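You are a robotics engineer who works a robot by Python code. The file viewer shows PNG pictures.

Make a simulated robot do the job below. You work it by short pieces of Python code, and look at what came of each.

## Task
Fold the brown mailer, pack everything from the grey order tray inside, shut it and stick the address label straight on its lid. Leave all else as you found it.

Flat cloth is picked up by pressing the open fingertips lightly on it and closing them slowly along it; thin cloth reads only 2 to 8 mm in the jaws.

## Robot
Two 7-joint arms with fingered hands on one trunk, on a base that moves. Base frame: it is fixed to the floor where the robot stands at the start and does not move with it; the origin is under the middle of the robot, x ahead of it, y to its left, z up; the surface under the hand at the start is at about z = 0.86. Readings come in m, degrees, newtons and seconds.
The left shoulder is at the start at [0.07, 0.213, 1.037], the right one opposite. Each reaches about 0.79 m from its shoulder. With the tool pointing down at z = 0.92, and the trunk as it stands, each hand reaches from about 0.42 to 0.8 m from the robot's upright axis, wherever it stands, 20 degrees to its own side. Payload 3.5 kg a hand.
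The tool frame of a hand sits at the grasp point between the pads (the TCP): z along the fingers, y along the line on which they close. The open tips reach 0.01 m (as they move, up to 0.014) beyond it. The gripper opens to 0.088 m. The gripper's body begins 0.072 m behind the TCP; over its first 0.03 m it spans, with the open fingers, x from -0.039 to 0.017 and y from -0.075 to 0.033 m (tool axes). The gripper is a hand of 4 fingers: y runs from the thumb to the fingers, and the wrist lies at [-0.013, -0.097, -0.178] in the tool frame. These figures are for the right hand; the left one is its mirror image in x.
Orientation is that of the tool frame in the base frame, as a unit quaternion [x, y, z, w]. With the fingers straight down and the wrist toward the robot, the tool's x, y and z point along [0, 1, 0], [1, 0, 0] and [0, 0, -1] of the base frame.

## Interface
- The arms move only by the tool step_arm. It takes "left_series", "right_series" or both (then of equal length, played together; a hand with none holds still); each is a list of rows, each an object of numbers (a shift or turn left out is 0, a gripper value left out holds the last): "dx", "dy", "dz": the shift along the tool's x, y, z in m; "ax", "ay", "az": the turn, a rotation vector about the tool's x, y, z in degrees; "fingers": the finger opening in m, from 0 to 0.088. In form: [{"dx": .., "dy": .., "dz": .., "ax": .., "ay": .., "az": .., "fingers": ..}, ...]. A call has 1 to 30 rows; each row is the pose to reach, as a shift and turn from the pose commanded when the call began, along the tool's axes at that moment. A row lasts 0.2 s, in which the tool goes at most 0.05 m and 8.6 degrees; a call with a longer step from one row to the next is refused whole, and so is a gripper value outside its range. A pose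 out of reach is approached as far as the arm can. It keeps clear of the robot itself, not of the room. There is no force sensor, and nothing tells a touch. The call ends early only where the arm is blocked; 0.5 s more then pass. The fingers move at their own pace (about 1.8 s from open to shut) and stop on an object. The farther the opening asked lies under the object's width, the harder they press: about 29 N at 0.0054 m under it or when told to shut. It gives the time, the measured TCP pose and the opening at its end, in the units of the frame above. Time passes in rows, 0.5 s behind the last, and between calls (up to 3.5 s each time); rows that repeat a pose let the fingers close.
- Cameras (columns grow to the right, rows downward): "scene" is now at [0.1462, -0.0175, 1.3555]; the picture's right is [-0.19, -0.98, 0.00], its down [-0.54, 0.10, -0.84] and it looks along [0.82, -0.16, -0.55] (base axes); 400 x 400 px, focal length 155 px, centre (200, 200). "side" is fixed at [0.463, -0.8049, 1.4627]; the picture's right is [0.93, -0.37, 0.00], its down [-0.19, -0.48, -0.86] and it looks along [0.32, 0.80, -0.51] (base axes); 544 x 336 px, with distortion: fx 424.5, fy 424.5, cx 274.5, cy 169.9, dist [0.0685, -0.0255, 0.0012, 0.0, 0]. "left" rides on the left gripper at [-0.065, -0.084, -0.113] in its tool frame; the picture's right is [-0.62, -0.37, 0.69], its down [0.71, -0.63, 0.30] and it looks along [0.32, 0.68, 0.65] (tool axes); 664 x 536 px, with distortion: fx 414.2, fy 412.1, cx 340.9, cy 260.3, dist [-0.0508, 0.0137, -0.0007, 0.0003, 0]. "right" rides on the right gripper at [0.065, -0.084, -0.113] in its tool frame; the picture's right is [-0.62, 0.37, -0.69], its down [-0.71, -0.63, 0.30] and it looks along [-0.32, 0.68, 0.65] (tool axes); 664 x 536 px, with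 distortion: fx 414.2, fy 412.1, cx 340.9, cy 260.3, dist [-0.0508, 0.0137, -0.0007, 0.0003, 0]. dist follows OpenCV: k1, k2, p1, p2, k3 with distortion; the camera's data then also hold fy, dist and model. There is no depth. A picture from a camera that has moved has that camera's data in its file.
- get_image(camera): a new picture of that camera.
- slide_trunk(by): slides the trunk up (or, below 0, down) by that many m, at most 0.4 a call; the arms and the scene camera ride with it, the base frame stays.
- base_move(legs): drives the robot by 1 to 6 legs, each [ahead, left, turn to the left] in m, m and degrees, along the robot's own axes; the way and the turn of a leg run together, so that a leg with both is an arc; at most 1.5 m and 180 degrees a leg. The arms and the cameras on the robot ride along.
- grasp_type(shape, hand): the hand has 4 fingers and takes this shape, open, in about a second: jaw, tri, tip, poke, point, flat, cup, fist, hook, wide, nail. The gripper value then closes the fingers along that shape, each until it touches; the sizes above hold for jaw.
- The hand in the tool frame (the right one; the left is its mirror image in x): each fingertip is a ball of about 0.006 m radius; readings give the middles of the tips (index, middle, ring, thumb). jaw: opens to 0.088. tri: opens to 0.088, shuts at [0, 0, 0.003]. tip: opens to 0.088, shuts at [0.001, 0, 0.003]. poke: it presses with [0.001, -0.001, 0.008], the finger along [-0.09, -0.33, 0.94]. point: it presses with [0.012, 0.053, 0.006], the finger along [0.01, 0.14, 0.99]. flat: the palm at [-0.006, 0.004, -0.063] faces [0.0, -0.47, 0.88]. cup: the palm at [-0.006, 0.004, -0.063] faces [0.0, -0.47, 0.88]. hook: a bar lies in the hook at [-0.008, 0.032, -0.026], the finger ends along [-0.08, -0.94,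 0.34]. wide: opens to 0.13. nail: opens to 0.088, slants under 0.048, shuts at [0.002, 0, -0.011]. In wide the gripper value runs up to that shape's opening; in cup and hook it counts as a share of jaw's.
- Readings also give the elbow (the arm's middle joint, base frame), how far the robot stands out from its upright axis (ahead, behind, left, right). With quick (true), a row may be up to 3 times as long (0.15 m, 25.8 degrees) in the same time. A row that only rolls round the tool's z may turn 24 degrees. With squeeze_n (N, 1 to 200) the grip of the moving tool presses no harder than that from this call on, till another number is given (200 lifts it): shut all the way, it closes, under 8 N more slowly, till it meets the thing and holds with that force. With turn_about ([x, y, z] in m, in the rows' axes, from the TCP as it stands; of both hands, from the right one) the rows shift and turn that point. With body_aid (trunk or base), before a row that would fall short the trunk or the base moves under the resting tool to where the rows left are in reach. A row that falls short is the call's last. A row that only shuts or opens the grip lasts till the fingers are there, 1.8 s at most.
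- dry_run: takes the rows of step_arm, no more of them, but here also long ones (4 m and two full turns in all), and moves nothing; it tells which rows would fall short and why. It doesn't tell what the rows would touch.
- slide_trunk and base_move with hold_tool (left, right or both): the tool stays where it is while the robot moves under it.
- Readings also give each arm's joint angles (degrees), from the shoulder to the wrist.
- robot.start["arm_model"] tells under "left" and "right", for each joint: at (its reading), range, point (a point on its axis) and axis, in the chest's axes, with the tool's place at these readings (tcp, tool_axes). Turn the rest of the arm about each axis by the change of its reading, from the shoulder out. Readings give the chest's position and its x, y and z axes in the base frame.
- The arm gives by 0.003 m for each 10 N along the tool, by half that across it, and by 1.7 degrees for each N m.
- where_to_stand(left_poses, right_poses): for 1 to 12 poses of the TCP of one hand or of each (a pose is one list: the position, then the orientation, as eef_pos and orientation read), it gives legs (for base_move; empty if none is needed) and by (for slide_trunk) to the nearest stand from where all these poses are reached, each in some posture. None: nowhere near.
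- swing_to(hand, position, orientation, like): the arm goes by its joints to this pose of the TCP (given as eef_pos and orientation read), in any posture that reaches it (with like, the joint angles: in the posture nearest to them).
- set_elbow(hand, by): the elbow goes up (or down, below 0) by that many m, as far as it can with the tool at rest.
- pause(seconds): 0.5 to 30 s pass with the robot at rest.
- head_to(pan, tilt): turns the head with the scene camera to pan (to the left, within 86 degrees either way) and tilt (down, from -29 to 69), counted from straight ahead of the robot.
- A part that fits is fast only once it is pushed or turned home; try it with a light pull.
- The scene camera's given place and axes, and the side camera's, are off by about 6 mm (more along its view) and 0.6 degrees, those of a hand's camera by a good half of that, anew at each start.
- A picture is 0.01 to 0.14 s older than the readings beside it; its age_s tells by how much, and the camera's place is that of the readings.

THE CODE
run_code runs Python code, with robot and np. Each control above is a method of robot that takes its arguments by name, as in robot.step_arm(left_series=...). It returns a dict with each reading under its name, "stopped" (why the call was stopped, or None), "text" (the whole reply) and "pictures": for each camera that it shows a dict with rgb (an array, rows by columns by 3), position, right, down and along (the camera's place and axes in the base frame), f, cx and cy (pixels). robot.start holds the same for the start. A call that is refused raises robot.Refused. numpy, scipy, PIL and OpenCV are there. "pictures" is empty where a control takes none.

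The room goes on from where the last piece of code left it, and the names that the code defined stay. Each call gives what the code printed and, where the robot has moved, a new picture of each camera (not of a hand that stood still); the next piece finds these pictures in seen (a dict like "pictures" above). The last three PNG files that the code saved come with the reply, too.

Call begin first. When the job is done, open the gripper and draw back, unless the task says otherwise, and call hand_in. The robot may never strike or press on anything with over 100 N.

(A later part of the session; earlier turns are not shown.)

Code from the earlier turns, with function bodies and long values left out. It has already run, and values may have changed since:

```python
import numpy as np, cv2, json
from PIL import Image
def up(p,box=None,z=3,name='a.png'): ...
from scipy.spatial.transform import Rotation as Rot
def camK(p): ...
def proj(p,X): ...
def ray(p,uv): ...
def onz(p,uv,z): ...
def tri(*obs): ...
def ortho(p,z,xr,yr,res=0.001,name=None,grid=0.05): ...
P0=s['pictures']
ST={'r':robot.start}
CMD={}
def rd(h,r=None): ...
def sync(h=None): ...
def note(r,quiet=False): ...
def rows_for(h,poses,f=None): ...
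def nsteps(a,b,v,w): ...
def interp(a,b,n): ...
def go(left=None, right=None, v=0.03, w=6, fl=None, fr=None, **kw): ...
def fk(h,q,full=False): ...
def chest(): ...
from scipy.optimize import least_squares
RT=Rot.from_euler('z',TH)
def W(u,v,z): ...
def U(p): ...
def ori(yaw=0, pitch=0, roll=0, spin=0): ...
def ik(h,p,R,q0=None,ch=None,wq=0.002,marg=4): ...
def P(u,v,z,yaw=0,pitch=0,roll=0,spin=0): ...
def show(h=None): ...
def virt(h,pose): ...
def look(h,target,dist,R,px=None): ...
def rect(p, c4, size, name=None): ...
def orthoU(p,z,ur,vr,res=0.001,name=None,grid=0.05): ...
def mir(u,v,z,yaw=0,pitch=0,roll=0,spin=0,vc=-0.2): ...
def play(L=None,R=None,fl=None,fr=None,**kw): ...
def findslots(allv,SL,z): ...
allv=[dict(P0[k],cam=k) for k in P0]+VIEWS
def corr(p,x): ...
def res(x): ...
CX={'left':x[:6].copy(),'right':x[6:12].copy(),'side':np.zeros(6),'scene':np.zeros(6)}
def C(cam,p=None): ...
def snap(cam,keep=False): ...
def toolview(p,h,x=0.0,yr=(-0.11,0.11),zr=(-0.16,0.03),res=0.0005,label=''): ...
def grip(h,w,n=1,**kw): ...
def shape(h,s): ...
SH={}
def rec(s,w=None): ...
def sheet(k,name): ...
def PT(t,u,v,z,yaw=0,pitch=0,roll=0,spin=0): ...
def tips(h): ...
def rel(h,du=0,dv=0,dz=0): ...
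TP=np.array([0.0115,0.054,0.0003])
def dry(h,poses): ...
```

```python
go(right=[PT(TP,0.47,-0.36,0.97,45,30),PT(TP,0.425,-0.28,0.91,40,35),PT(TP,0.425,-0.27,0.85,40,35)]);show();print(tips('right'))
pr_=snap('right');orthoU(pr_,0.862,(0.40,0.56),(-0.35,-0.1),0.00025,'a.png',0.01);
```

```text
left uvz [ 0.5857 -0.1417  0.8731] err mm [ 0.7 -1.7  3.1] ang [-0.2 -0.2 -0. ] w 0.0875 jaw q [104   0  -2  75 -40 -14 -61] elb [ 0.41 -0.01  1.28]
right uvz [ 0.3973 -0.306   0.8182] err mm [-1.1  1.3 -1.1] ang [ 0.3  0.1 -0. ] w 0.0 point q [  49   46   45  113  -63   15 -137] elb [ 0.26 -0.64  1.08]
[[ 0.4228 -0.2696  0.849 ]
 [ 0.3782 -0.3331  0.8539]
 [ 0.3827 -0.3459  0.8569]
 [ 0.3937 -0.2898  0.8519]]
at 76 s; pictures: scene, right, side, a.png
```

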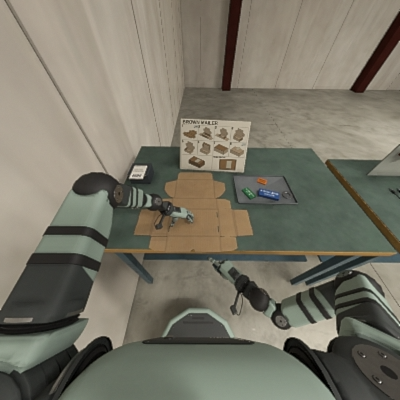

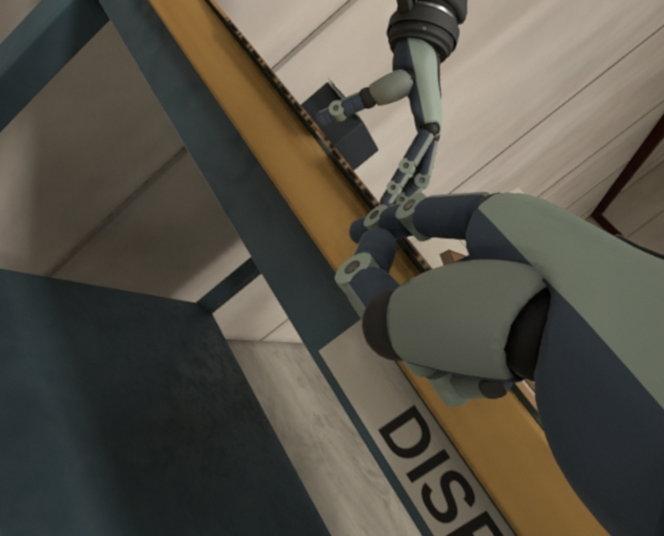

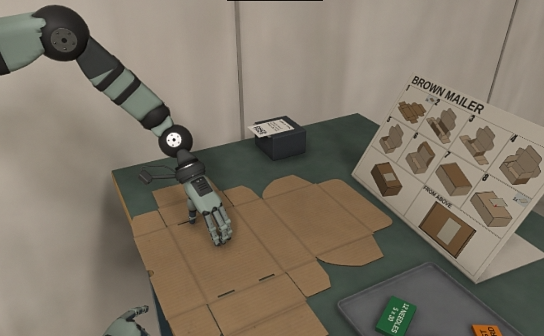

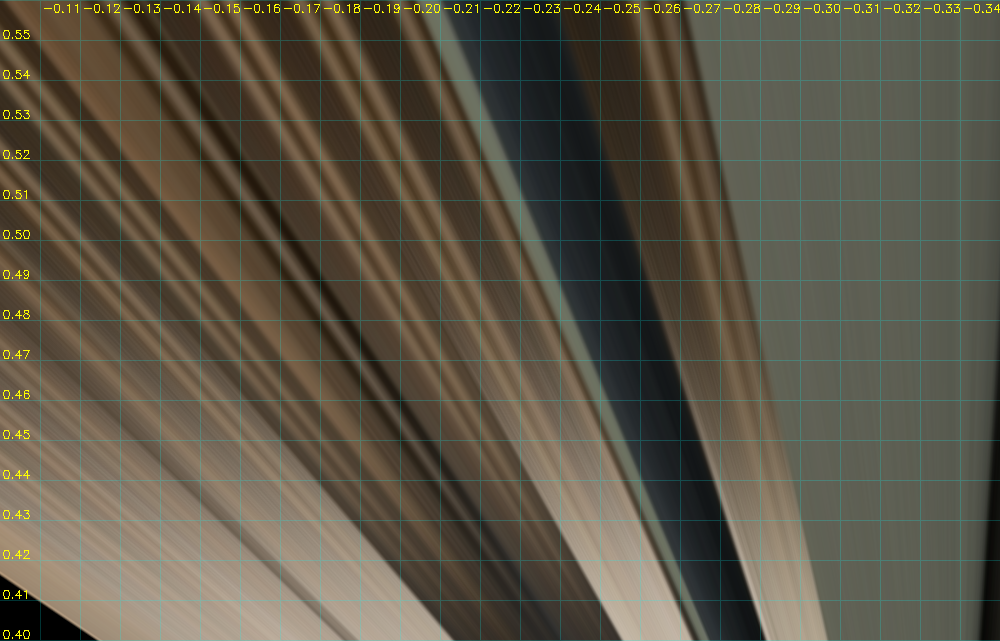

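```python
i1=orthoU(C('right',allv[11]),0.860,(0.42,0.54),(-0.45,-0.2),0.00025,None,0.01)
i2=orthoU(C('left',allv[10]),0.860,(0.42,0.54),(-0.15,0.1),0.00025,None,0.01)
Image.fromarray(np.vstack([i1,i2[:,:i1.shape[1]]])).save('a.png')
def planeview(p,o,ex,ez,xr,zr,res=0.0005,name=None,grid=0.01,gain=1.2):
    # o, ex, ez in table frame
    xs=np.arange(xr[0],xr[1],res);zs=np.arange(zr[1],zr[0],-res)
    X=np.array(o)[None,None]+xs[None,:,None]*np.array(ex)+zs[:,None,None]*np.array(ez)
    uv=(proj(p,X@RT.as_matrix().T)-0.5).astype(np.float32);im=cv2.remap(p['rgb'],uv[...,0],uv[...,1],cv2.INTER_CUBIC)
    im=np.clip(im*gain,0,255).astype(np.uint8);o_=im.copy()
    if grid:
        for x in np.arange(np.ceil(xr[0]/grid)*grid,xr[1],grid):
            c=int(round((x-xr[0])/res));cv2.line(o_,(c,0),(c,im.shape[0]),(0,255,255),1)
            for q in(im,o_):cv2.putText(q,'%d'%round(x*1000),(c+2,10),0,0.35,(255,255,0),1)
        for z in np.arange(np.ceil(zr[0]/grid)*grid,zr[1],grid):
            r=int(round((zr[1]-z)/res));cv2.line(o_,(0,r),(im.shape[1],r),(0,255,255),1)
            for q in(im,o_):cv2.putText(q,'%d'%round(z*1000),(0,r-2),0,0.35,(255,255,0),1)
    im=cv2.addWeighted(im,0.8,o_,0.2,0)
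    if name: Image.fromarray(im).save(name)
    return im
planeview(pr_,(0.447,0,0),(0,-1,0),(0,0,1),(0.14,0.32),(0.82,0.89),0.00015,'b.png');
```

```text
at 76 s; pictures: a.png, b.png
```

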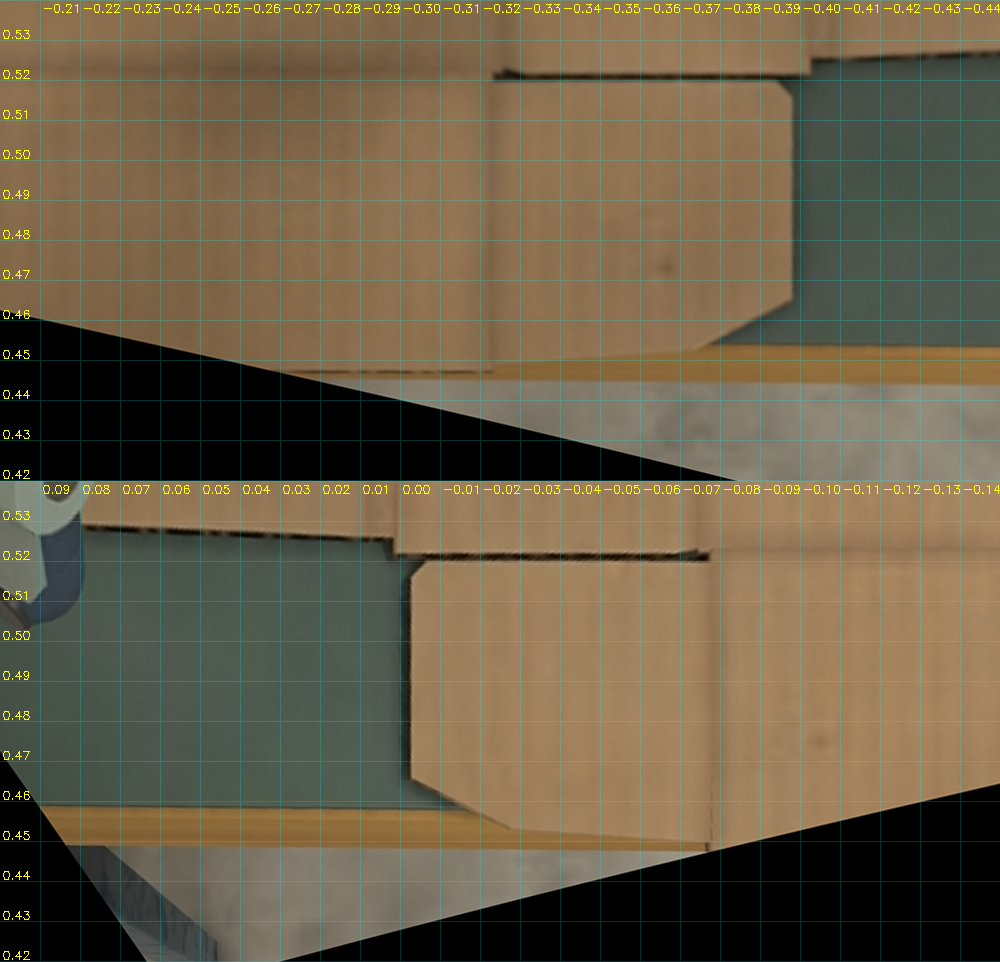

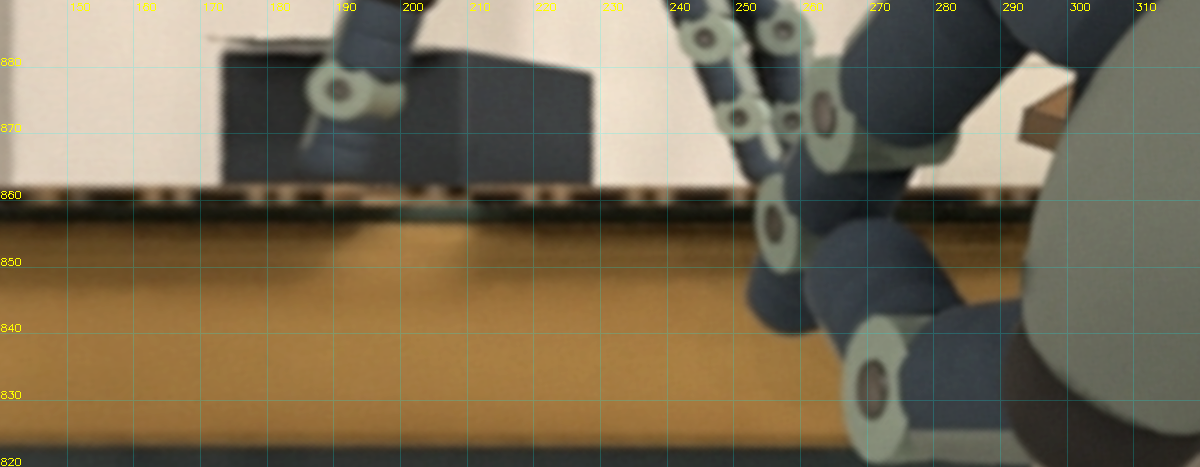

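```python
sync('right')
go(right=[PT(TP,0.43,-0.27,0.842,40,35),PT(TP,0.4465,-0.27,0.842,40,35),PT(TP,0.4465,-0.27,0.872,40,35)],v=0.006);show();print(tips('right')[0])
Image.fromarray(snap('right')['rgb']).save('a.png')
def arcF(a,r,uh=0.521,off=0.008):
    a=np.radians(a);return uh-r*np.cos(a)-off*np.sin(a),0.862+r*np.sin(a)-off*np.cos(a)
ps=[]
for a,r in((20,0.068),(30,0.062),(45,0.06),(60,0.06)):
    u,z=arcF(a,r);ps.append(PT(TP,u,-0.27,z,40,35-a/6))
go(right=ps,v=0.008);show();print(tips('right')[0])
```

```text
left uvz [ 0.5863 -0.1424  0.8735] err mm [ 1.3 -2.4  3.5] ang [-0.5 -0.4 -0. ] w 0.0878 jaw q [104   1  -2  75 -40 -14 -61] elb [ 0.41 -0.01  1.28]
right uvz [ 0.4198 -0.3081  0.8421] err mm [-0.1 -0.8  0.8] ang [-0.3  0.   0.1] w 0.0806 point q [  54   49   47  116  -57   18 -135] elb [ 0.27 -0.65  1.1 ]
[ 0.4441 -0.2739  0.8699]
left uvz [ 0.5887 -0.1421  0.8737] err mm [ 3.7 -2.1  3.7] ang [-0.5 -0.6  0.2] w 0.0832 jaw q [104   1  -2  75 -40 -14 -60] elb [ 0.41 -0.01  1.28]
right uvz [ 0.4542 -0.3115  0.8857] err mm [ 0.3 -1.2 -1.7] ang [-0.  -0.2  0.5] w 0.0 point q [  74   54   47  126  -33   31 -120] elb [ 0.29 -0.66  1.16]
[ 0.4842 -0.2704  0.91  ]
at 81 s; pictures: scene, right, left, side, a.png
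```

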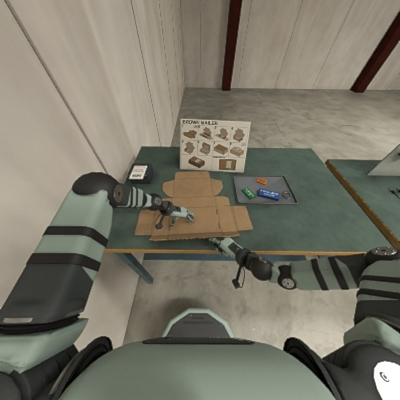

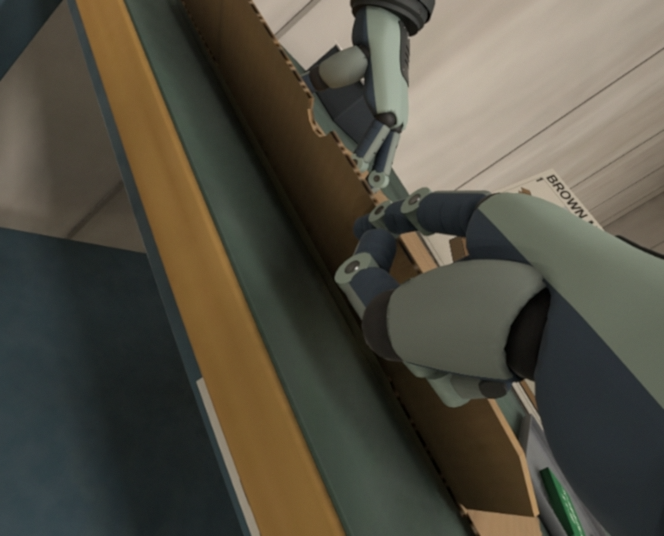

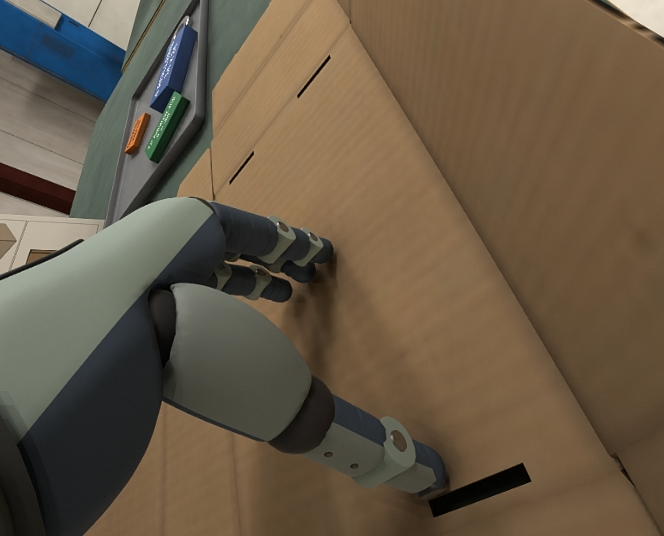

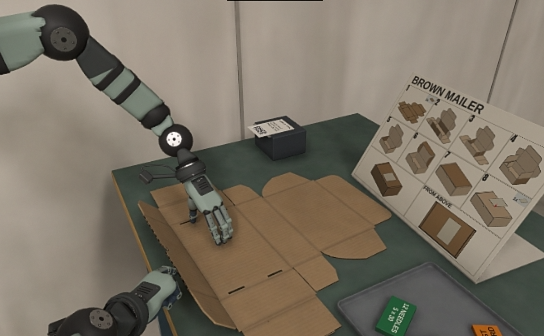

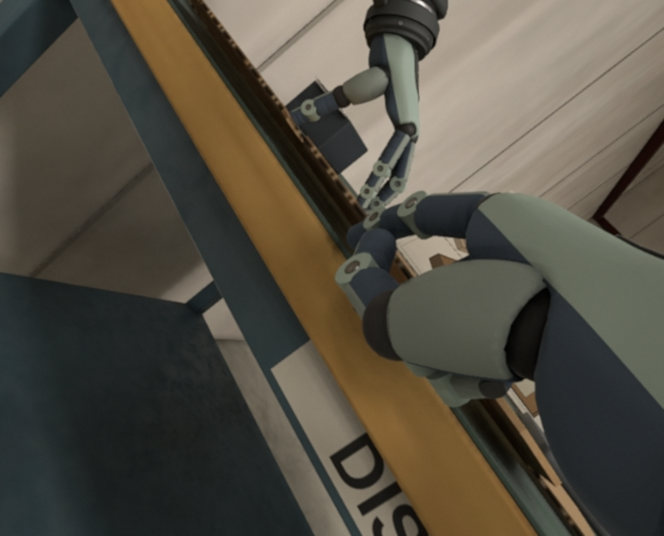

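```python
TK=0.0025
def mk():
    Pn={}
    def add(n,par,hp,ax,poly): Pn[n]=dict(par=par,hp=None if hp is None else np.array(hp+(0,),float),ax=None if ax is None else np.array(ax+(0,),float),poly=np.array([tuple(p)+(0,) for p in poly],float))
    add('base',None,None,None,[(-.079,-.1245),(.079,-.1245),(.079,.1245),(-.079,.1245)])
    add('F','base',(-.079,0),(0,1),[(-.079,-.1215),(-.153,-.1215),(-.153,-.01),(-.146,-.007),(-.143,0),(-.146,.007),(-.153,.01),(-.153,.1215),(-.079,.1215)])
    add('B','base',(.079,0),(0,-1),[(.079,-.1215),(.154,-.1215),(.154,.1215),(.079,.1215)])
    add('lid','B',(.154,0),(0,-1),[(.154,-.114),(.307,-.114),(.307,.114),(.154,.114)])
    add('tuck','lid',(.307,0),(0,-1),[(.307,-.11),(.356,-.11),(.370,-.104),(.376,-.09),(.376,.09),(.370,.104),(.356,.11),(.307,.11)])
    for s,n in((1,'L'),(-1,'R')):
        for t,m in((-1,'F'),(1,'B')):
            add('e'+m+n,m,(0,s*.1215),(s,0),[(t*.081,s*.1215),(t*.081,s*.193),(t*.085,s*.1965),(t*.135,s*.1965),(t*.148,s*.172),(t*.151,s*.1215)])
        add('w'+n,'lid',(0,s*.114),(s,0),[(.157,s*.114),(.161,s*.128),(.172,s*.145),(.195,s*.165),(.222,s*.18),(.278,s*.18),(.301,s*.114)])
        add('o'+n,'base',(0,s*.1245),(s,0),[(-.080,s*.1245),(-.080,s*.2),(.080,s*.2),(.080,s*.1245)])
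        add('s'+n,'o'+n,(0,s*.2),(s,0),[(-.076,s*.2),(-.076,s*.207),(.076,s*.207),(.076,s*.2)])
        add('i'+n,'s'+n,(0,s*.207),(s,0),[(-.0755,s*.207),(-.0725,s*.28),(.0725,s*.28),(.0755,s*.207)])
    return Pn
PN=mk()
S0=dict(u=0.600,v=-0.200,z=0.861,yaw=0.,rx=0.,ry=0.,**{k:0. for k in PN if k!='base'})
def frames(S):
    T={};B=np.eye(4);B[:3,:3]=Rot.from_euler('ZYX',[S['yaw'],S['ry'],S['rx']],degrees=True).as_matrix();B[:3,3]=[S['u'],S['v'],S['z']];T['base']=B
    for n,p in PN.items():
        if n=='base':continue
        A=np.eye(4);A[:3,:3]=Rot.from_rotvec(p['ax']*np.radians(S[n])).as_matrix();A[:3,3]=p['hp']-A[:3,:3]@p['hp'];T[n]=T[p['par']]@A
    return T
def ap(T,X): return np.asarray(X)@T[:3,:3].T+T[:3,3]
def pt(S,n,a,b,c=0): return ap(frames(S)[n],[a,b,c])
RTM=RT.as_matrix()
SLOT=[np.array([(a-.0165,b-.002,.001),(a+.0165,b-.002,.001),(a+.0165,b+.002,.001),(a-.0165,b+.002,.001)]) for a in(-.0417,.0417) for b in(-.119,.119)]
def samples(step=0.006):
    out={}
    for n,p in PN.items():
        polys=[p['poly']]+(SLOT if n=='base' else []);X=[];Dd=[];Hg=[]
        for ip,poly in enumerate(polys):
            for i in range(len(poly)):
                a,b=poly[i],poly[(i+1)%len(poly)];L=np.linalg.norm(b-a);k=max(1,int(L/step))
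                mid=(a+b)/2;hg=0
                for m,q in PN.items():
                    if (m==n or q['par']==n) and q['hp'] is not None and ip==0 and abs(np.cross(q['ax'],mid-q['hp'])[2])<1e-4 and abs(np.cross(q['ax'],b-a)[2])<1e-5: hg=1
                for j in range(k): X.append(a+(b-a)*(j+.5)/k);Dd.append((b-a)/L);Hg.append(hg)
        out[n]=(np.array(X),np.array(Dd),np.array(Hg))
    return out
SMP=samples()
def visible(T,n,X,c):
    from matplotlib.path import Path
    vis=np.ones(len(X),bool)
    for m,p in PN.items():
        if m==n: continue
        Ti=np.linalg.inv(T[m]);Y=ap(Ti,X);cc=ap(Ti,c)
        t=cc[2]/(cc[2]-Y[:,2]+1e-12);Z=cc+(Y-cc)*t[:,None]
        vis&=~((t>0)&(t<1)&(np.abs(Y[:,2])>0.0015)&Path(p['poly'][:,:2]).contains_points(Z[:,:2]))
    return vis
try:
    import matplotlib;print('mpl ok')
except Exception as e:
    print(e)
    def visible(T,n,X,c):
        vis=np.ones(len(X),bool)
        for m,p in PN.items():
            if m==n: continue
            Ti=np.linalg.inv(T[m]);Y=ap(Ti,X);cc=ap(Ti,c)
            t=cc[2]/(cc[2]-Y[:,2]+1e-12);Z=cc+(Y-cc)*t[:,None]
            po=p['poly'];ins=np.zeros(len(X),bool)
            for i in range(len(po)):
                a,b=po[i],po[(i+1)%len(po)]
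                ins^=((a[1]>Z[:,1])!=(b[1]>Z[:,1]))&(Z[:,0]<(b[0]-a[0])*(Z[:,1]-a[1])/(b[1]-a[1]+1e-15)+a[0])
            vis&=~((t>0)&(t<1)&(np.abs(Y[:,2])>0.0015)&ins)
        return vis
SMF=samples(0.002)
def overlay(p,S,z=2,box=None,name=None,gain=1.15,extra=None):
    T=frames(S);im=p['rgb'];box=box or (0,0,im.shape[1],im.shape[0])
    im=cv2.resize(im[box[1]:box[3],box[0]:box[2]],None,fx=z,fy=z,interpolation=cv2.INTER_CUBIC);im=np.clip(im*gain,0,255).astype(np.uint8)
    c=U(p['position'])
    for n in PN:
        X=ap(T[n],SMF[n][0]);v=visible(T,n,X,c);uv=(proj(p,X[v]@RTM.T)-box[:2])*z
        for q,hg in zip(uv,SMF[n][2][v]):
            if -10<q[0]<4000 and -10<q[1]<4000: cv2.circle(im,(int(q[0]),int(q[1])),1,(0,255,255) if not hg else (255,0,255),-1 if z>1.5 else 0)
    if extra is not None:
        for q in (proj(p,np.array(extra)@RTM.T)-box[:2])*z: cv2.circle(im,(int(q[0]),int(q[1])),4,(255,0,0),1)
    if name: Image.fromarray(im).save(name)
    return im
from scipy.ndimage import map_coordinates
def edge_matches(p,S,rad,only=None):
    T=frames(S);c=U(p['position']);img=cv2.GaussianBlur(p['rgb'].astype(np.float32),(0,0),0.7);M=[]
    H,Wd=img.shape[:2];ts=np.arange(-rad-3,rad+3.01,0.5)
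    for n in PN:
        if only and n not in only: continue
        X0,D0,Hg=SMP[n];X=ap(T[n],X0);v=visible(T,n,X,c)
        if n=='base': v&=~(np.abs(X0[:,2])>0)
        uv=proj(p,X@RTM.T);uv2=proj(p,ap(T[n],X0+D0*0.002)@RTM.T);d=uv2-uv;d/=np.linalg.norm(d,axis=1)[:,None]+1e-9;nr=np.stack([-d[:,1],d[:,0]],1)
        v&=(uv[:,0]>3)&(uv[:,0]<Wd-3)&(uv[:,1]>3)&(uv[:,1]<H-3)
        for i in np.where(v)[0]:
            q=uv[i]+ts[:,None]*nr[i]-0.5
            pr=np.stack([map_coordinates(img[...,k],[q[:,1],q[:,0]],order=1,mode='nearest') for k in range(3)],1)
            g=np.linalg.norm(pr[4:]-pr[:-4],axis=1);tt=ts[2:-2]
            br=(pr[:,0]-pr[:,2])/(pr.sum(1)+30)
            ok=np.array([max(br[max(0,j-3)],br[min(len(br)-1,j+7)])>0.11 for j in range(len(g))])&(np.abs(tt)<=rad)
            sc=g*ok*np.exp(-0.5*(tt/(rad*0.9))**2);j=np.argmax(sc)
            if sc[j]>14 and 0<j<len(g)-1:
                w=np.clip(g[max(0,j-2):j+3]-g[j]*0.6,0,None);t=(w*tt[max(0,j-2):j+3]).sum()/w.sum()
                M.append((n,X0[i],uv[i]+t*nr[i],nr[i],np.linalg.norm(X[i]-c)/p['f']))
    return M
def fit(ps,S,free,rads=(10,6,3,2.5),only=None,pts=(),verbose=True):
    S=dict(S);sc=np.array([0.001 if k in 'uvz' else 1. for k in free]);S00=dict(S)
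    for rad in rads:
        Ms=[edge_matches(p,S,rad*(0.5 if p['cam'] in('scene',) else 0.7 if p['cam']=='side' else 1)+0.5,only) for p in ps]
        G=[]
        for p,M in zip(ps,Ms):
            for n in set(m[0] for m in M):
                mm=[m for m in M if m[0]==n];G.append((p,n,np.array([m[1] for m in mm]),np.array([m[2] for m in mm]),np.array([m[3] for m in mm]),np.array([m[4] for m in mm])))
        x0=np.array([S[k] for k in free])/sc
        def f(x):
            s=dict(S);s.update(zip(free,x*sc));T=frames(s);r=[(x-x0)*0.03]
            for p,n,X,uv,nr,mpp in G:
                e=((proj(p,ap(T[n],X)@RTM.T)-uv)*nr).sum(1)
                r.append(np.clip(e,-50,50)*mpp/np.sqrt(0.001**2+(0.8*mpp)**2))
            for p,n,ab,uv in pts: r.append((proj(p,ap(T[n],list(ab)+[0])@RTM.T)-uv)*1.0)
            return np.concatenate(r)
        o=least_squares(f,x0,loss='cauchy',f_scale=max(1,rad/4),max_nfev=25,diff_step=None);S.update(zip(free,o.x*sc))
    if verbose: print({k:round(float(S[k]),4 if k in 'uvz' else 1) for k in free},'n',len(o.fun),'med',round(float(np.median(np.abs(o.fun))),2))
    return S
# calibrate side and scene on the flat blank
flat_side=dict(P0['side'],cam='side');flat_scene=dict(P0['scene'],cam='scene')
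def calib(p,S,cam,rads=(5,3,2,1.5)):
    x=np.zeros(6)
    for rad in rads:
        M=edge_matches(corr(p,x),S,rad);T=frames(S)
        X=np.array([ap(T[m[0]],m[1]) for m in M])@RTM.T;uv=np.array([m[2] for m in M]);nr=np.array([m[3] for m in M])
        o=least_squares(lambda x:np.r_[((proj(corr(p,x),X)-uv)*nr).sum(1)/1.5,x[:3]/0.005,x[3:]/0.008],x,loss='cauchy',x_scale=0.001);x=o.x
    print(cam,x,np.median(np.abs(o.fun))*1.5);return x
CX['side']=calib(flat_side,S0,'side');CX['scene']=calib(flat_scene,S0,'scene')
overlay(C('side',P0['side']),S0,2.5,None,'a.png');overlay(C('left',allv[24]),S0,2,None,'b.png');overlay(C('scene',P0['scene']),S0,6,(110,160,300,300),'c.png');
```

```text
No module named 'matplotlib'
side [-0.0006  0.0073  0.0077 -0.0043 -0.0061 -0.005 ] 0.3219121195129925
scene [-0.0156 -0.0055  0.0102  0.0076 -0.0234  0.0133] 0.43015872171741343
at 81 s; pictures: a.png, b.png, c.png
```

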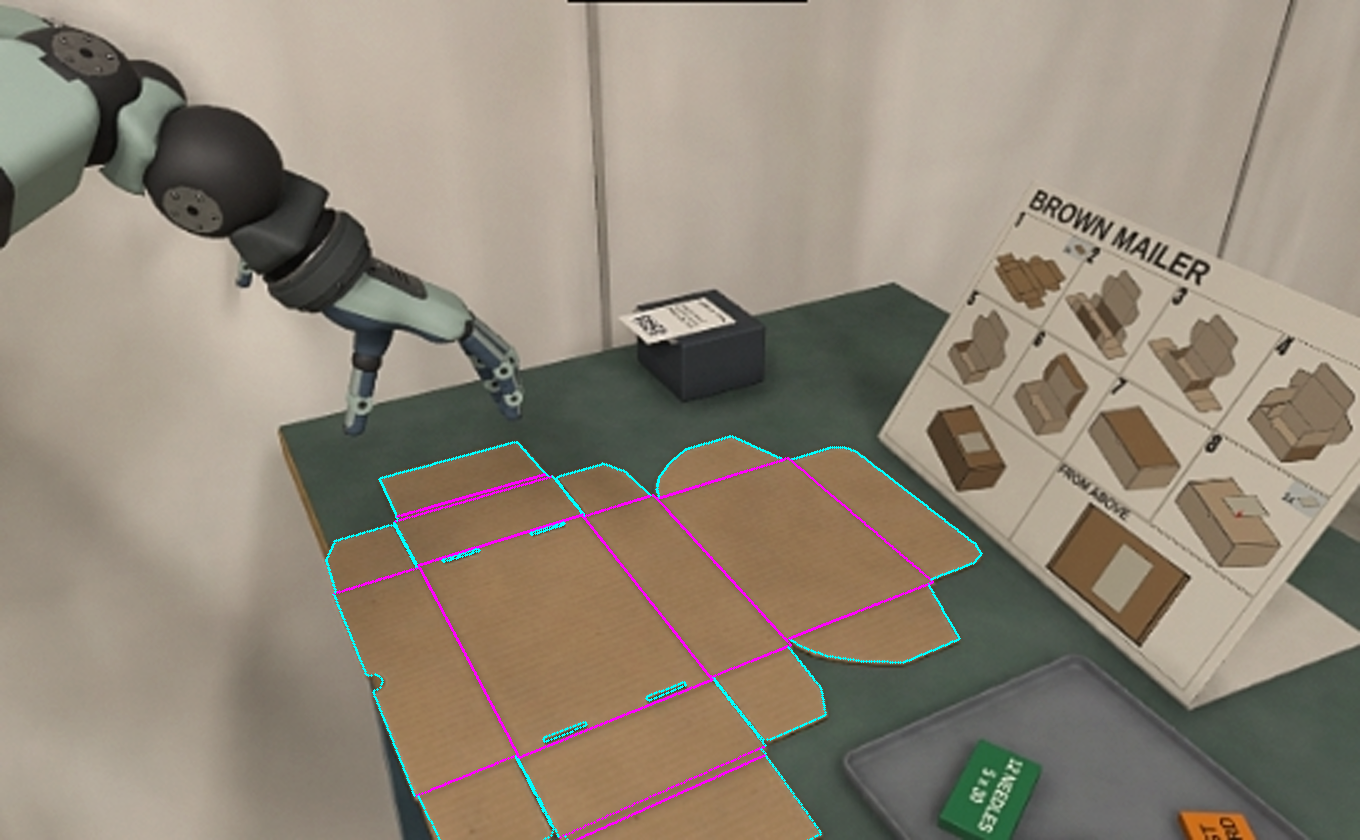

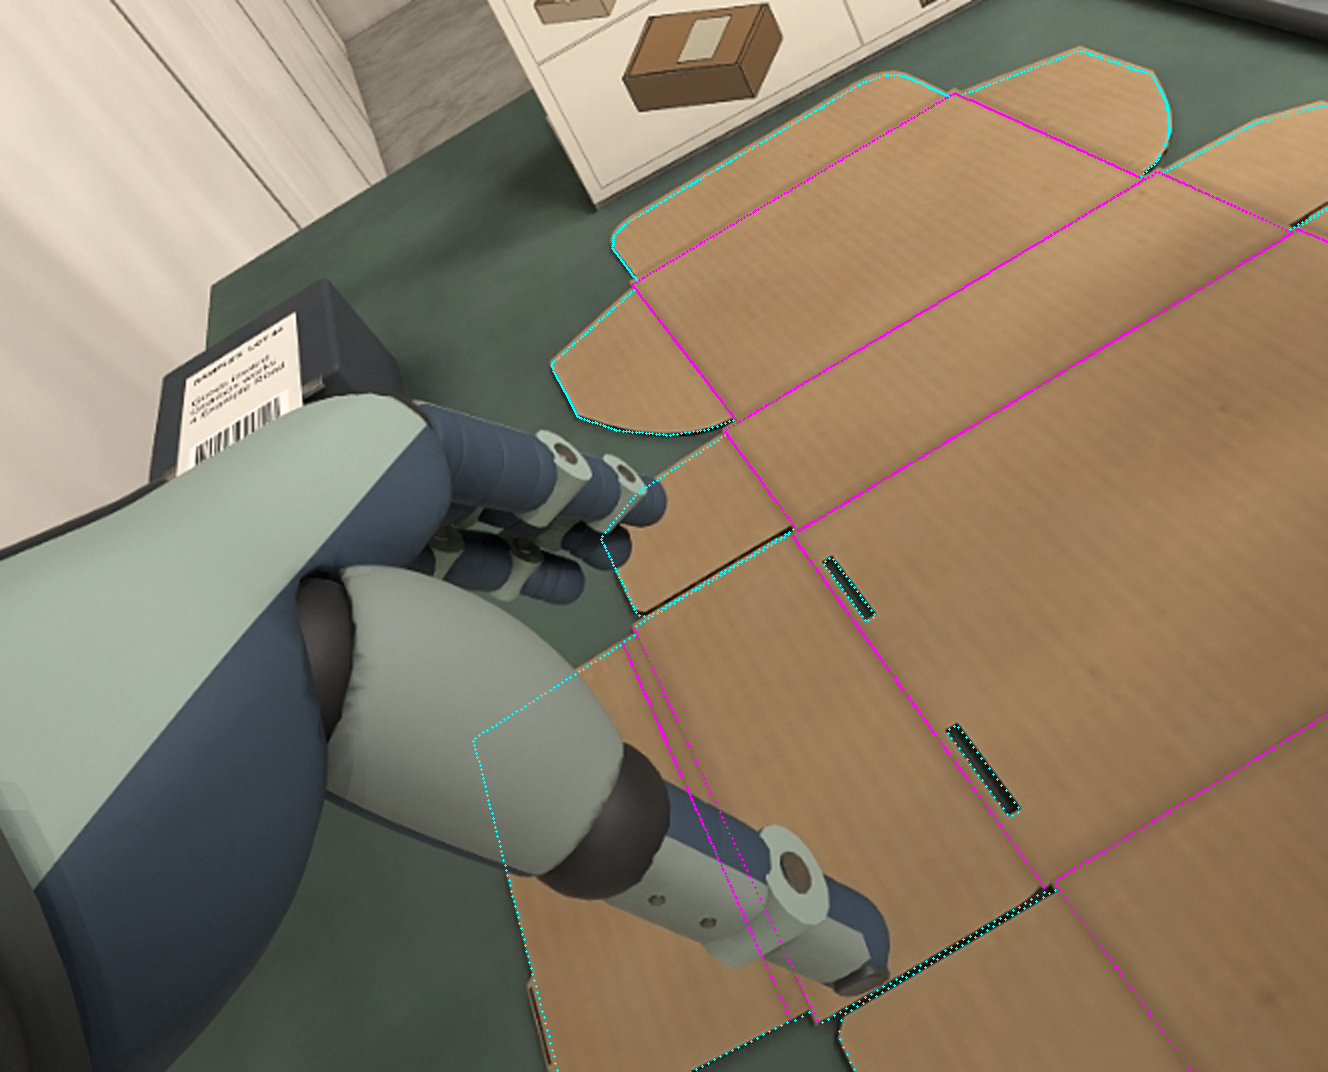

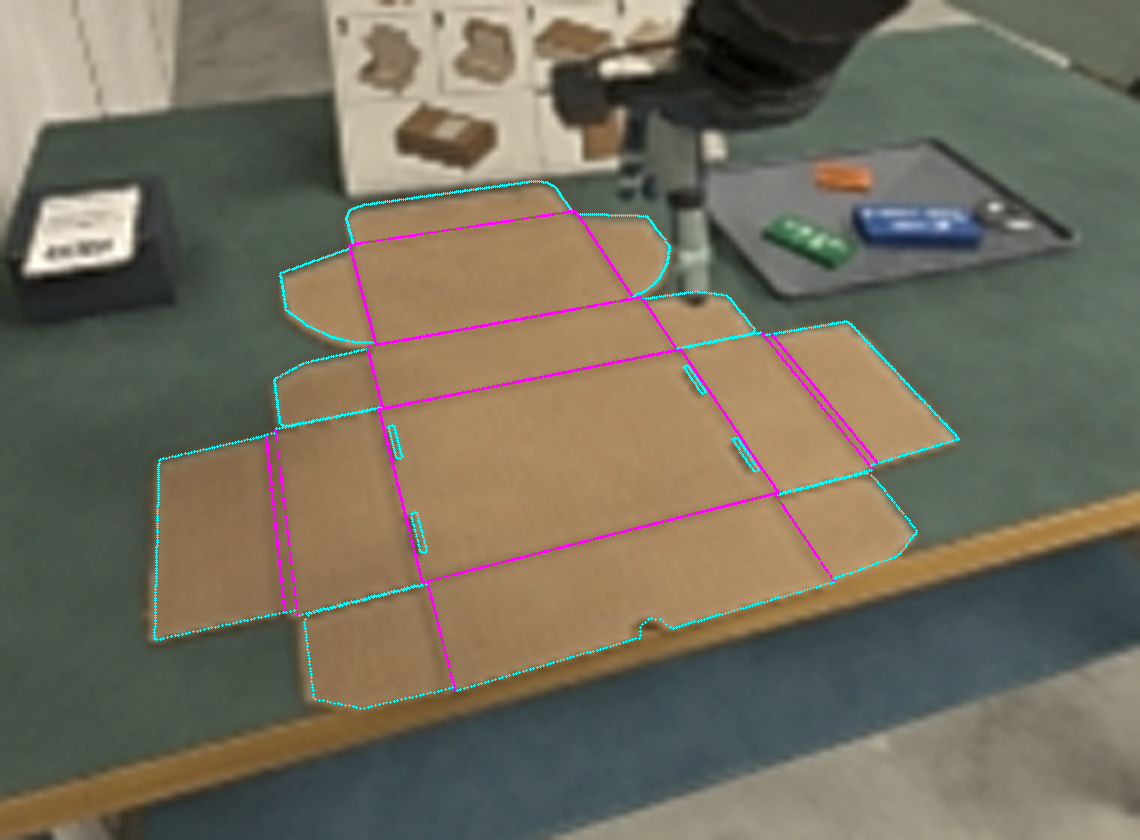

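```python
def calib(p,S,cam,rads=(5,3,2,1.5),k=4):
    x=np.zeros(6)
    for rad in rads:
        M=edge_matches(corr(p,x),S,rad);T=frames(S)
        X=np.array([ap(T[m[0]],m[1]) for m in M])@RTM.T;uv=np.array([m[2] for m in M]);nr=np.array([m[3] for m in M])
        o=least_squares(lambda x:np.r_[((proj(corr(p,x),X)-uv)*nr).sum(1)/1.5,k*x[:3]/0.005,k*x[3:]/0.008],x,loss='soft_l1',x_scale=0.001);x=o.x
    print(cam,x,np.median(np.abs(o.fun))*1.5);return x
CX['scene']=calib(flat_scene,S0,'scene');CX['side']=calib(flat_side,S0,'side',k=2)
def allp(): return [snap(c) for c in('left','right','side','scene')]
def ov(ps,S,name='a.png'):
    d={p['cam']:p for p in ps}
    a=np.hstack([overlay(d['left'],S,1.0),overlay(d['right'],S,1.0)])
    b=overlay(d['side'],S,2.2,(80,100,420,336));c=overlay(d['scene'],S,3.7,(120,135,276,275))
    H=max(b.shape[0],c.shape[0]);bb=np.zeros((H,a.shape[1],3),np.uint8);bb[:b.shape[0],:b.shape[1]]=b;w=min(c.shape[1],a.shape[1]-b.shape[1]);bb[:c.shape[0],b.shape[1]:b.shape[1]+w]=c[:,:w]
    Image.fromarray(np.vstack([a,bb])).save(name)
ps=allp()
S=dict(S0,F=55,yaw=3,u=0.606)
S=fit(ps,S,['u','v','z','yaw','rx','ry','F','B','oL','oR','lid'],rads=(16,10,6,3))
ov(ps,S)
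```

```text
scene [ 0.0005 -0.0009  0.0086 -0.0002 -0.0036  0.0035] 0.4083089047736531
side [ 0.0001  0.0049  0.0069 -0.002  -0.0055 -0.0051] 0.36457569404897106
{'u': 0.6123, 'v': -0.2018, 'z': 0.8647, 'yaw': 3.5, 'rx': 0.2, 'ry': 1.3, 'F': 43.0, 'B': -1.6, 'oL': -0.8, 'oR': 0.0, 'lid': 3.3} n 1759 med 0.41
at 81 s; pictures: a.png
```

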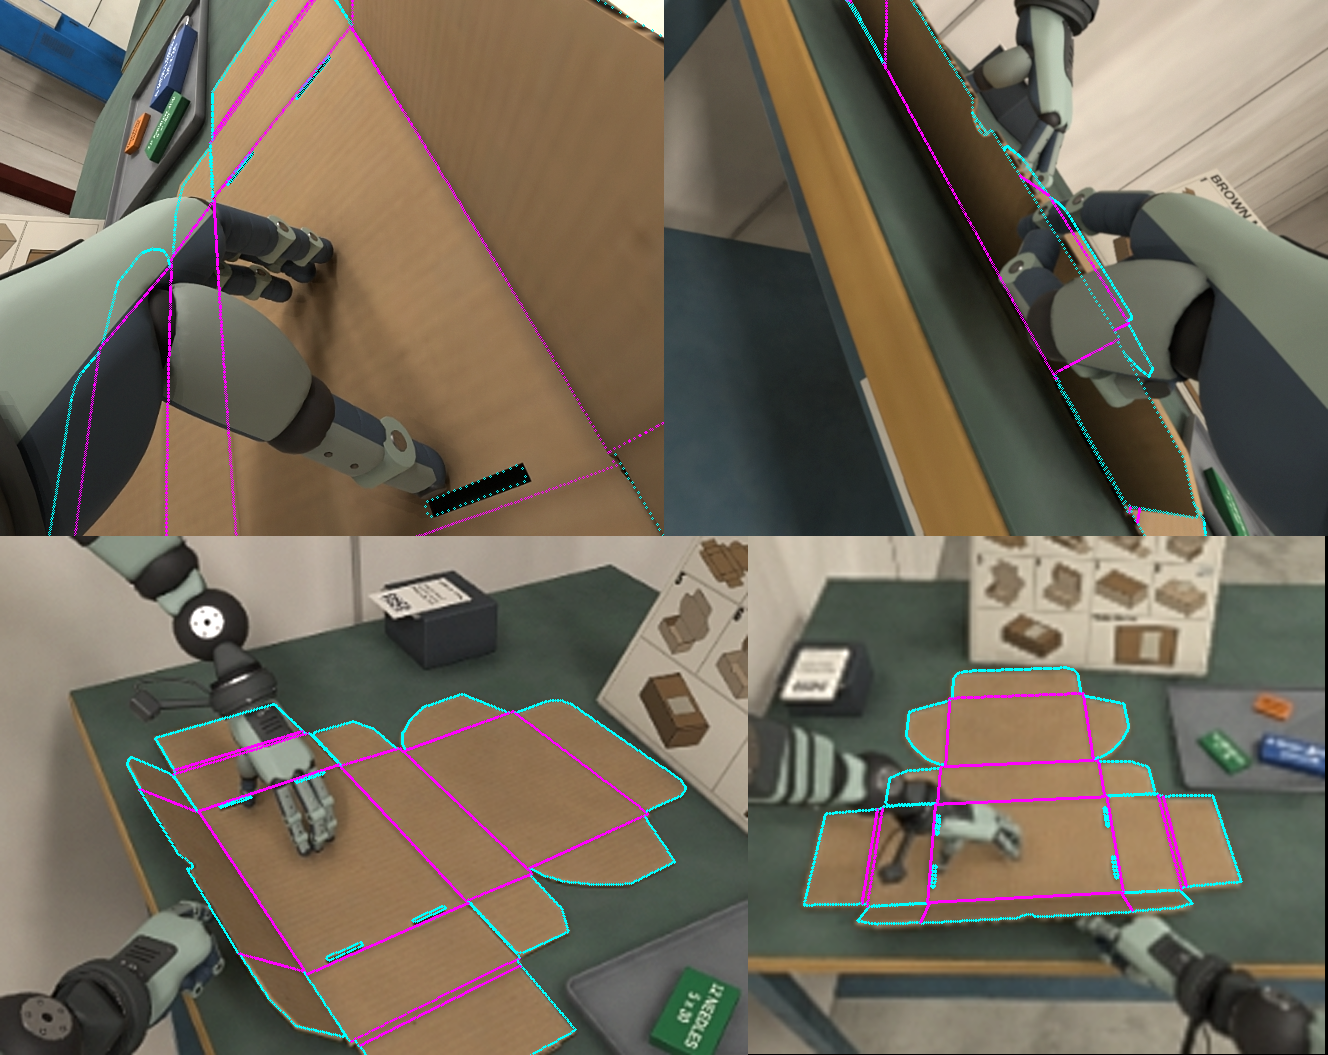

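```python
go(right=[PT(TP,0.46,-0.27,0.885,40,30),PT(TP,0.43,-0.28,0.875,40,30)],v=0.006);note(robot.pause(seconds=1))
ps=allp();best=None
for F in (10,20,30):
    s_=fit(ps,dict(S,F=F,z=0.861,rx=0,ry=0,B=0,lid=0),['u','v','z','yaw','rx','ry','F'],rads=(12,6,3))
S=s_;ov(ps,S);show()
```

```text
{'u': 0.6125, 'v': -0.2025, 'z': 0.8627, 'yaw': 3.5, 'rx': 0.1, 'ry': 0.2, 'F': 17.6} n 1899 med 0.6
{'u': 0.6126, 'v': -0.2017, 'z': 0.8619, 'yaw': 3.4, 'rx': -0.1, 'ry': 0.3, 'F': 18.0} n 1793 med 0.56
{'u': 0.6126, 'v': -0.2018, 'z': 0.862, 'yaw': 3.4, 'rx': -0.0, 'ry': 0.2, 'F': 18.0} n 1815 med 0.56
left uvz [ 0.5856 -0.1406  0.8721] err mm [ 0.6 -0.6  2.1] ang [-0.3 -0.3 -0.1] w 0.0831 jaw q [104   1  -2  75 -40 -14 -61] elb [ 0.41 -0.01  1.28]
right uvz [ 0.4024 -0.321   0.8501] err mm [ 1.  -2.1  1.8] ang [-0.2 -0.   0.1] w 0.0806 point q [  58   53   43  123  -54   22 -136] elb [ 0.27 -0.66  1.12]
at 85 s; pictures: scene, right, side, a.png
```

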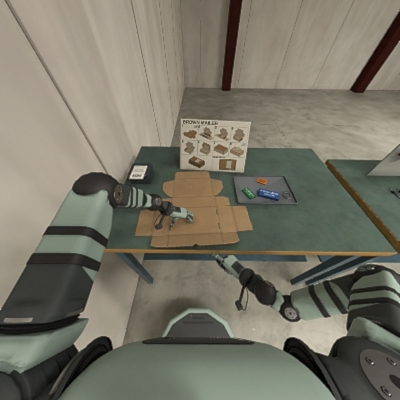

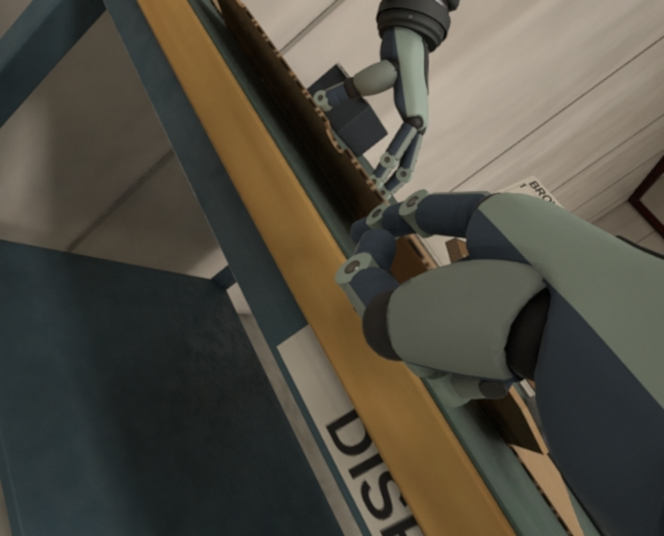

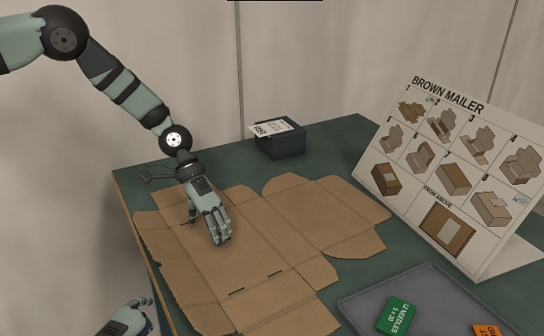

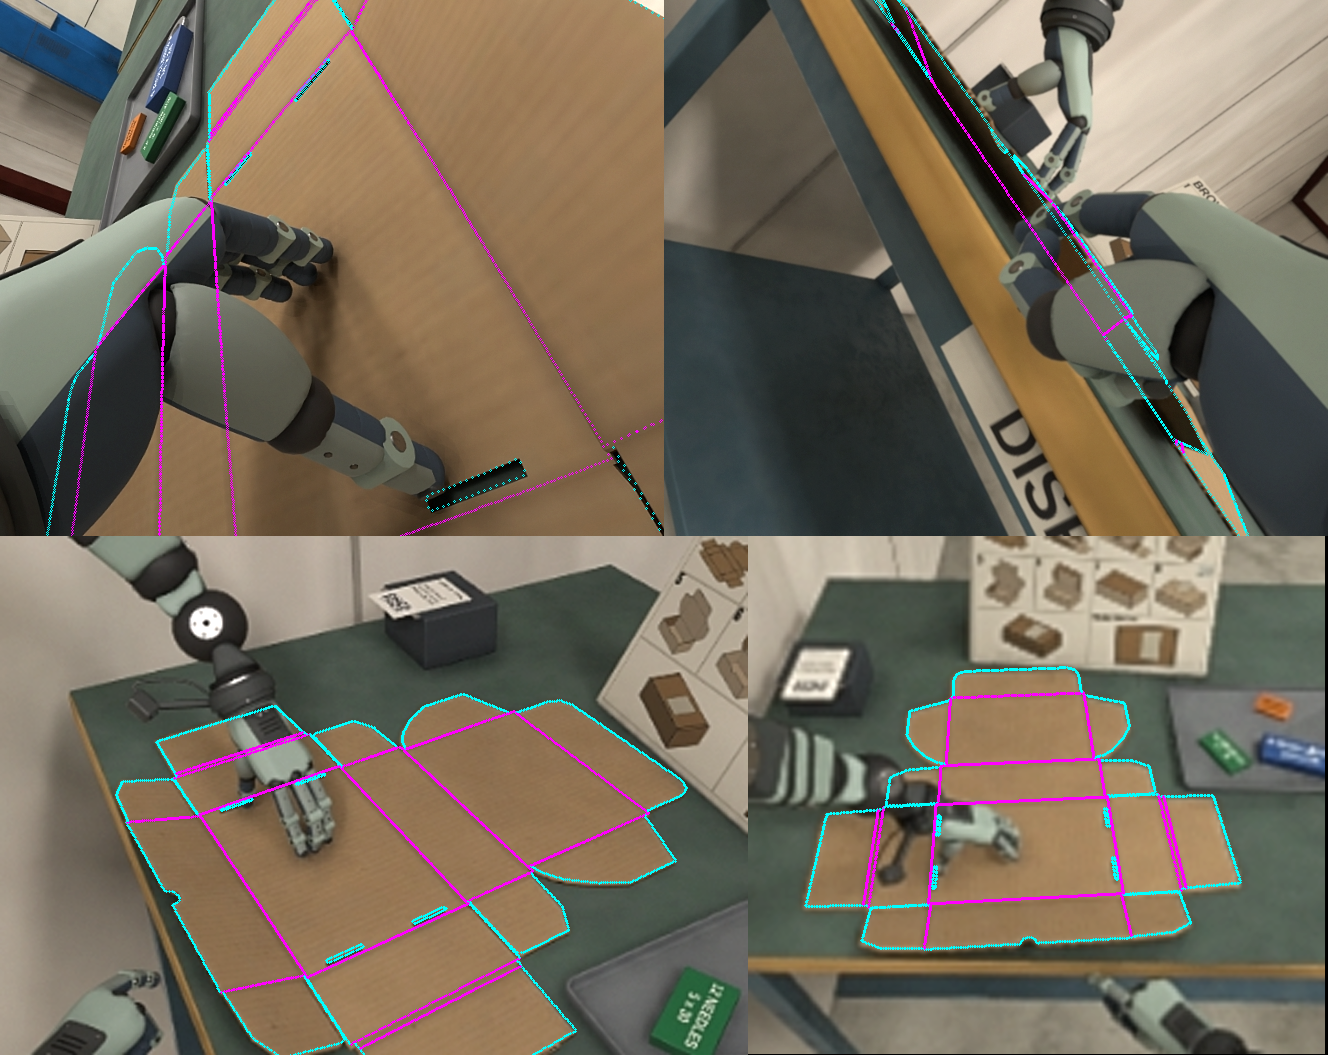

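```python
def Bp(S,a,b,z):
    y=np.radians(S['yaw']);return np.array([S['u']+a*np.cos(y)-b*np.sin(y),S['v']+a*np.sin(y)+b*np.cos(y),z])
def BP(S,t,a,b,z,yaw=0,pitch=0,roll=0,spin=0):
    return PT(np.array(t,float),*Bp(S,a,b,z),yaw+S['yaw'],pitch,roll,spin)
def toB(S,X):
    X=np.array(X,float);y=np.radians(S['yaw']);d=X[...,:2]-[S['u'],S['v']]
    return np.stack([d[...,0]*np.cos(y)+d[...,1]*np.sin(y),-d[...,0]*np.sin(y)+d[...,1]*np.cos(y),X[...,2]],-1)
O=np.zeros(3)
go(left=rel('left',dz=0.02));grip('left',0.06);
go(left=BP(S,O,-0.017,0.012,0.885,-75),v=0.01);sync('left');print(ST['r']['left_fingertips'])
go(left=BP(S,O,-0.017,0.012,0.8665,-75),v=0.004);show('left');print(toB(S,tips('left')))
def arcF(a,r,off=0.0075):
    a=np.radians(a);return -0.079-r*np.cos(a)-off*np.sin(a),0.861+r*np.sin(a)-off*np.cos(a)
go(right=[BP(S,TP,-0.17,-0.03,0.872,40,35),BP(S,TP,-0.15,-0.03,0.872,40,35)],v=0.012)
ps=[]
for a,r in((20,0.067),(30,0.064),(45,0.062),(60,0.062),(75,0.062)):
    u,z=arcF(a,r);ps.append(BP(S,TP,u,-0.03,z,40,35-a/6))
go(right=ps,v=0.006);show();print(toB(S,tips('right')[0]))
ps=allp();S=fit(ps,dict(S,F=72),['u','v','z','yaw','rx','ry','F'],rads=(14,8,4,3));ov(ps,S)
```

```text
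[[-0.0049, 0.0357, 0.0028], [0.0093, 0.0368, 0.0031], [0.0232, 0.037, 0.0004], [0.0005, -0.037, 0.0021]]
left uvz [ 0.5962 -0.1926  0.8717] err mm [ 1.3 -1.8  5.2] ang [-0.1 -0.5  0. ] w 0.0583 jaw q [103  -5   2  72 -34 -12 -54] elb [ 0.41 -0.04  1.27]
[[-0.0113 -0.0256  0.869 ]
 [ 0.002  -0.0212  0.8699]
 [ 0.0162 -0.0196  0.8716]
 [-0.0249  0.046   0.8695]]
left uvz [ 0.5956 -0.1935  0.8719] err mm [ 0.7 -2.6  5.4] ang [-0.2 -0.5 -0.1] w 0.0593 jaw q [103  -5   2  71 -34 -12 -54] elb [ 0.41 -0.04  1.27]
right uvz [ 0.4826 -0.2832  0.8955] err mm [-1.3 -2.5 -3.1] ang [-0.6  0.2  0.2] w 0.0806 point q [  81   48   52  121  -17   32 -106] elb [ 0.33 -0.64  1.18]
[-0.1057 -0.0335  0.9146]
{'u': 0.6092, 'v': -0.2, 'z': 0.8622, 'yaw': 3.1, 'rx': -0.4, 'ry': 0.0, 'F': 70.3} n 1572 med 0.65
at 95 s; pictures: scene, right, left, side, a.png
```

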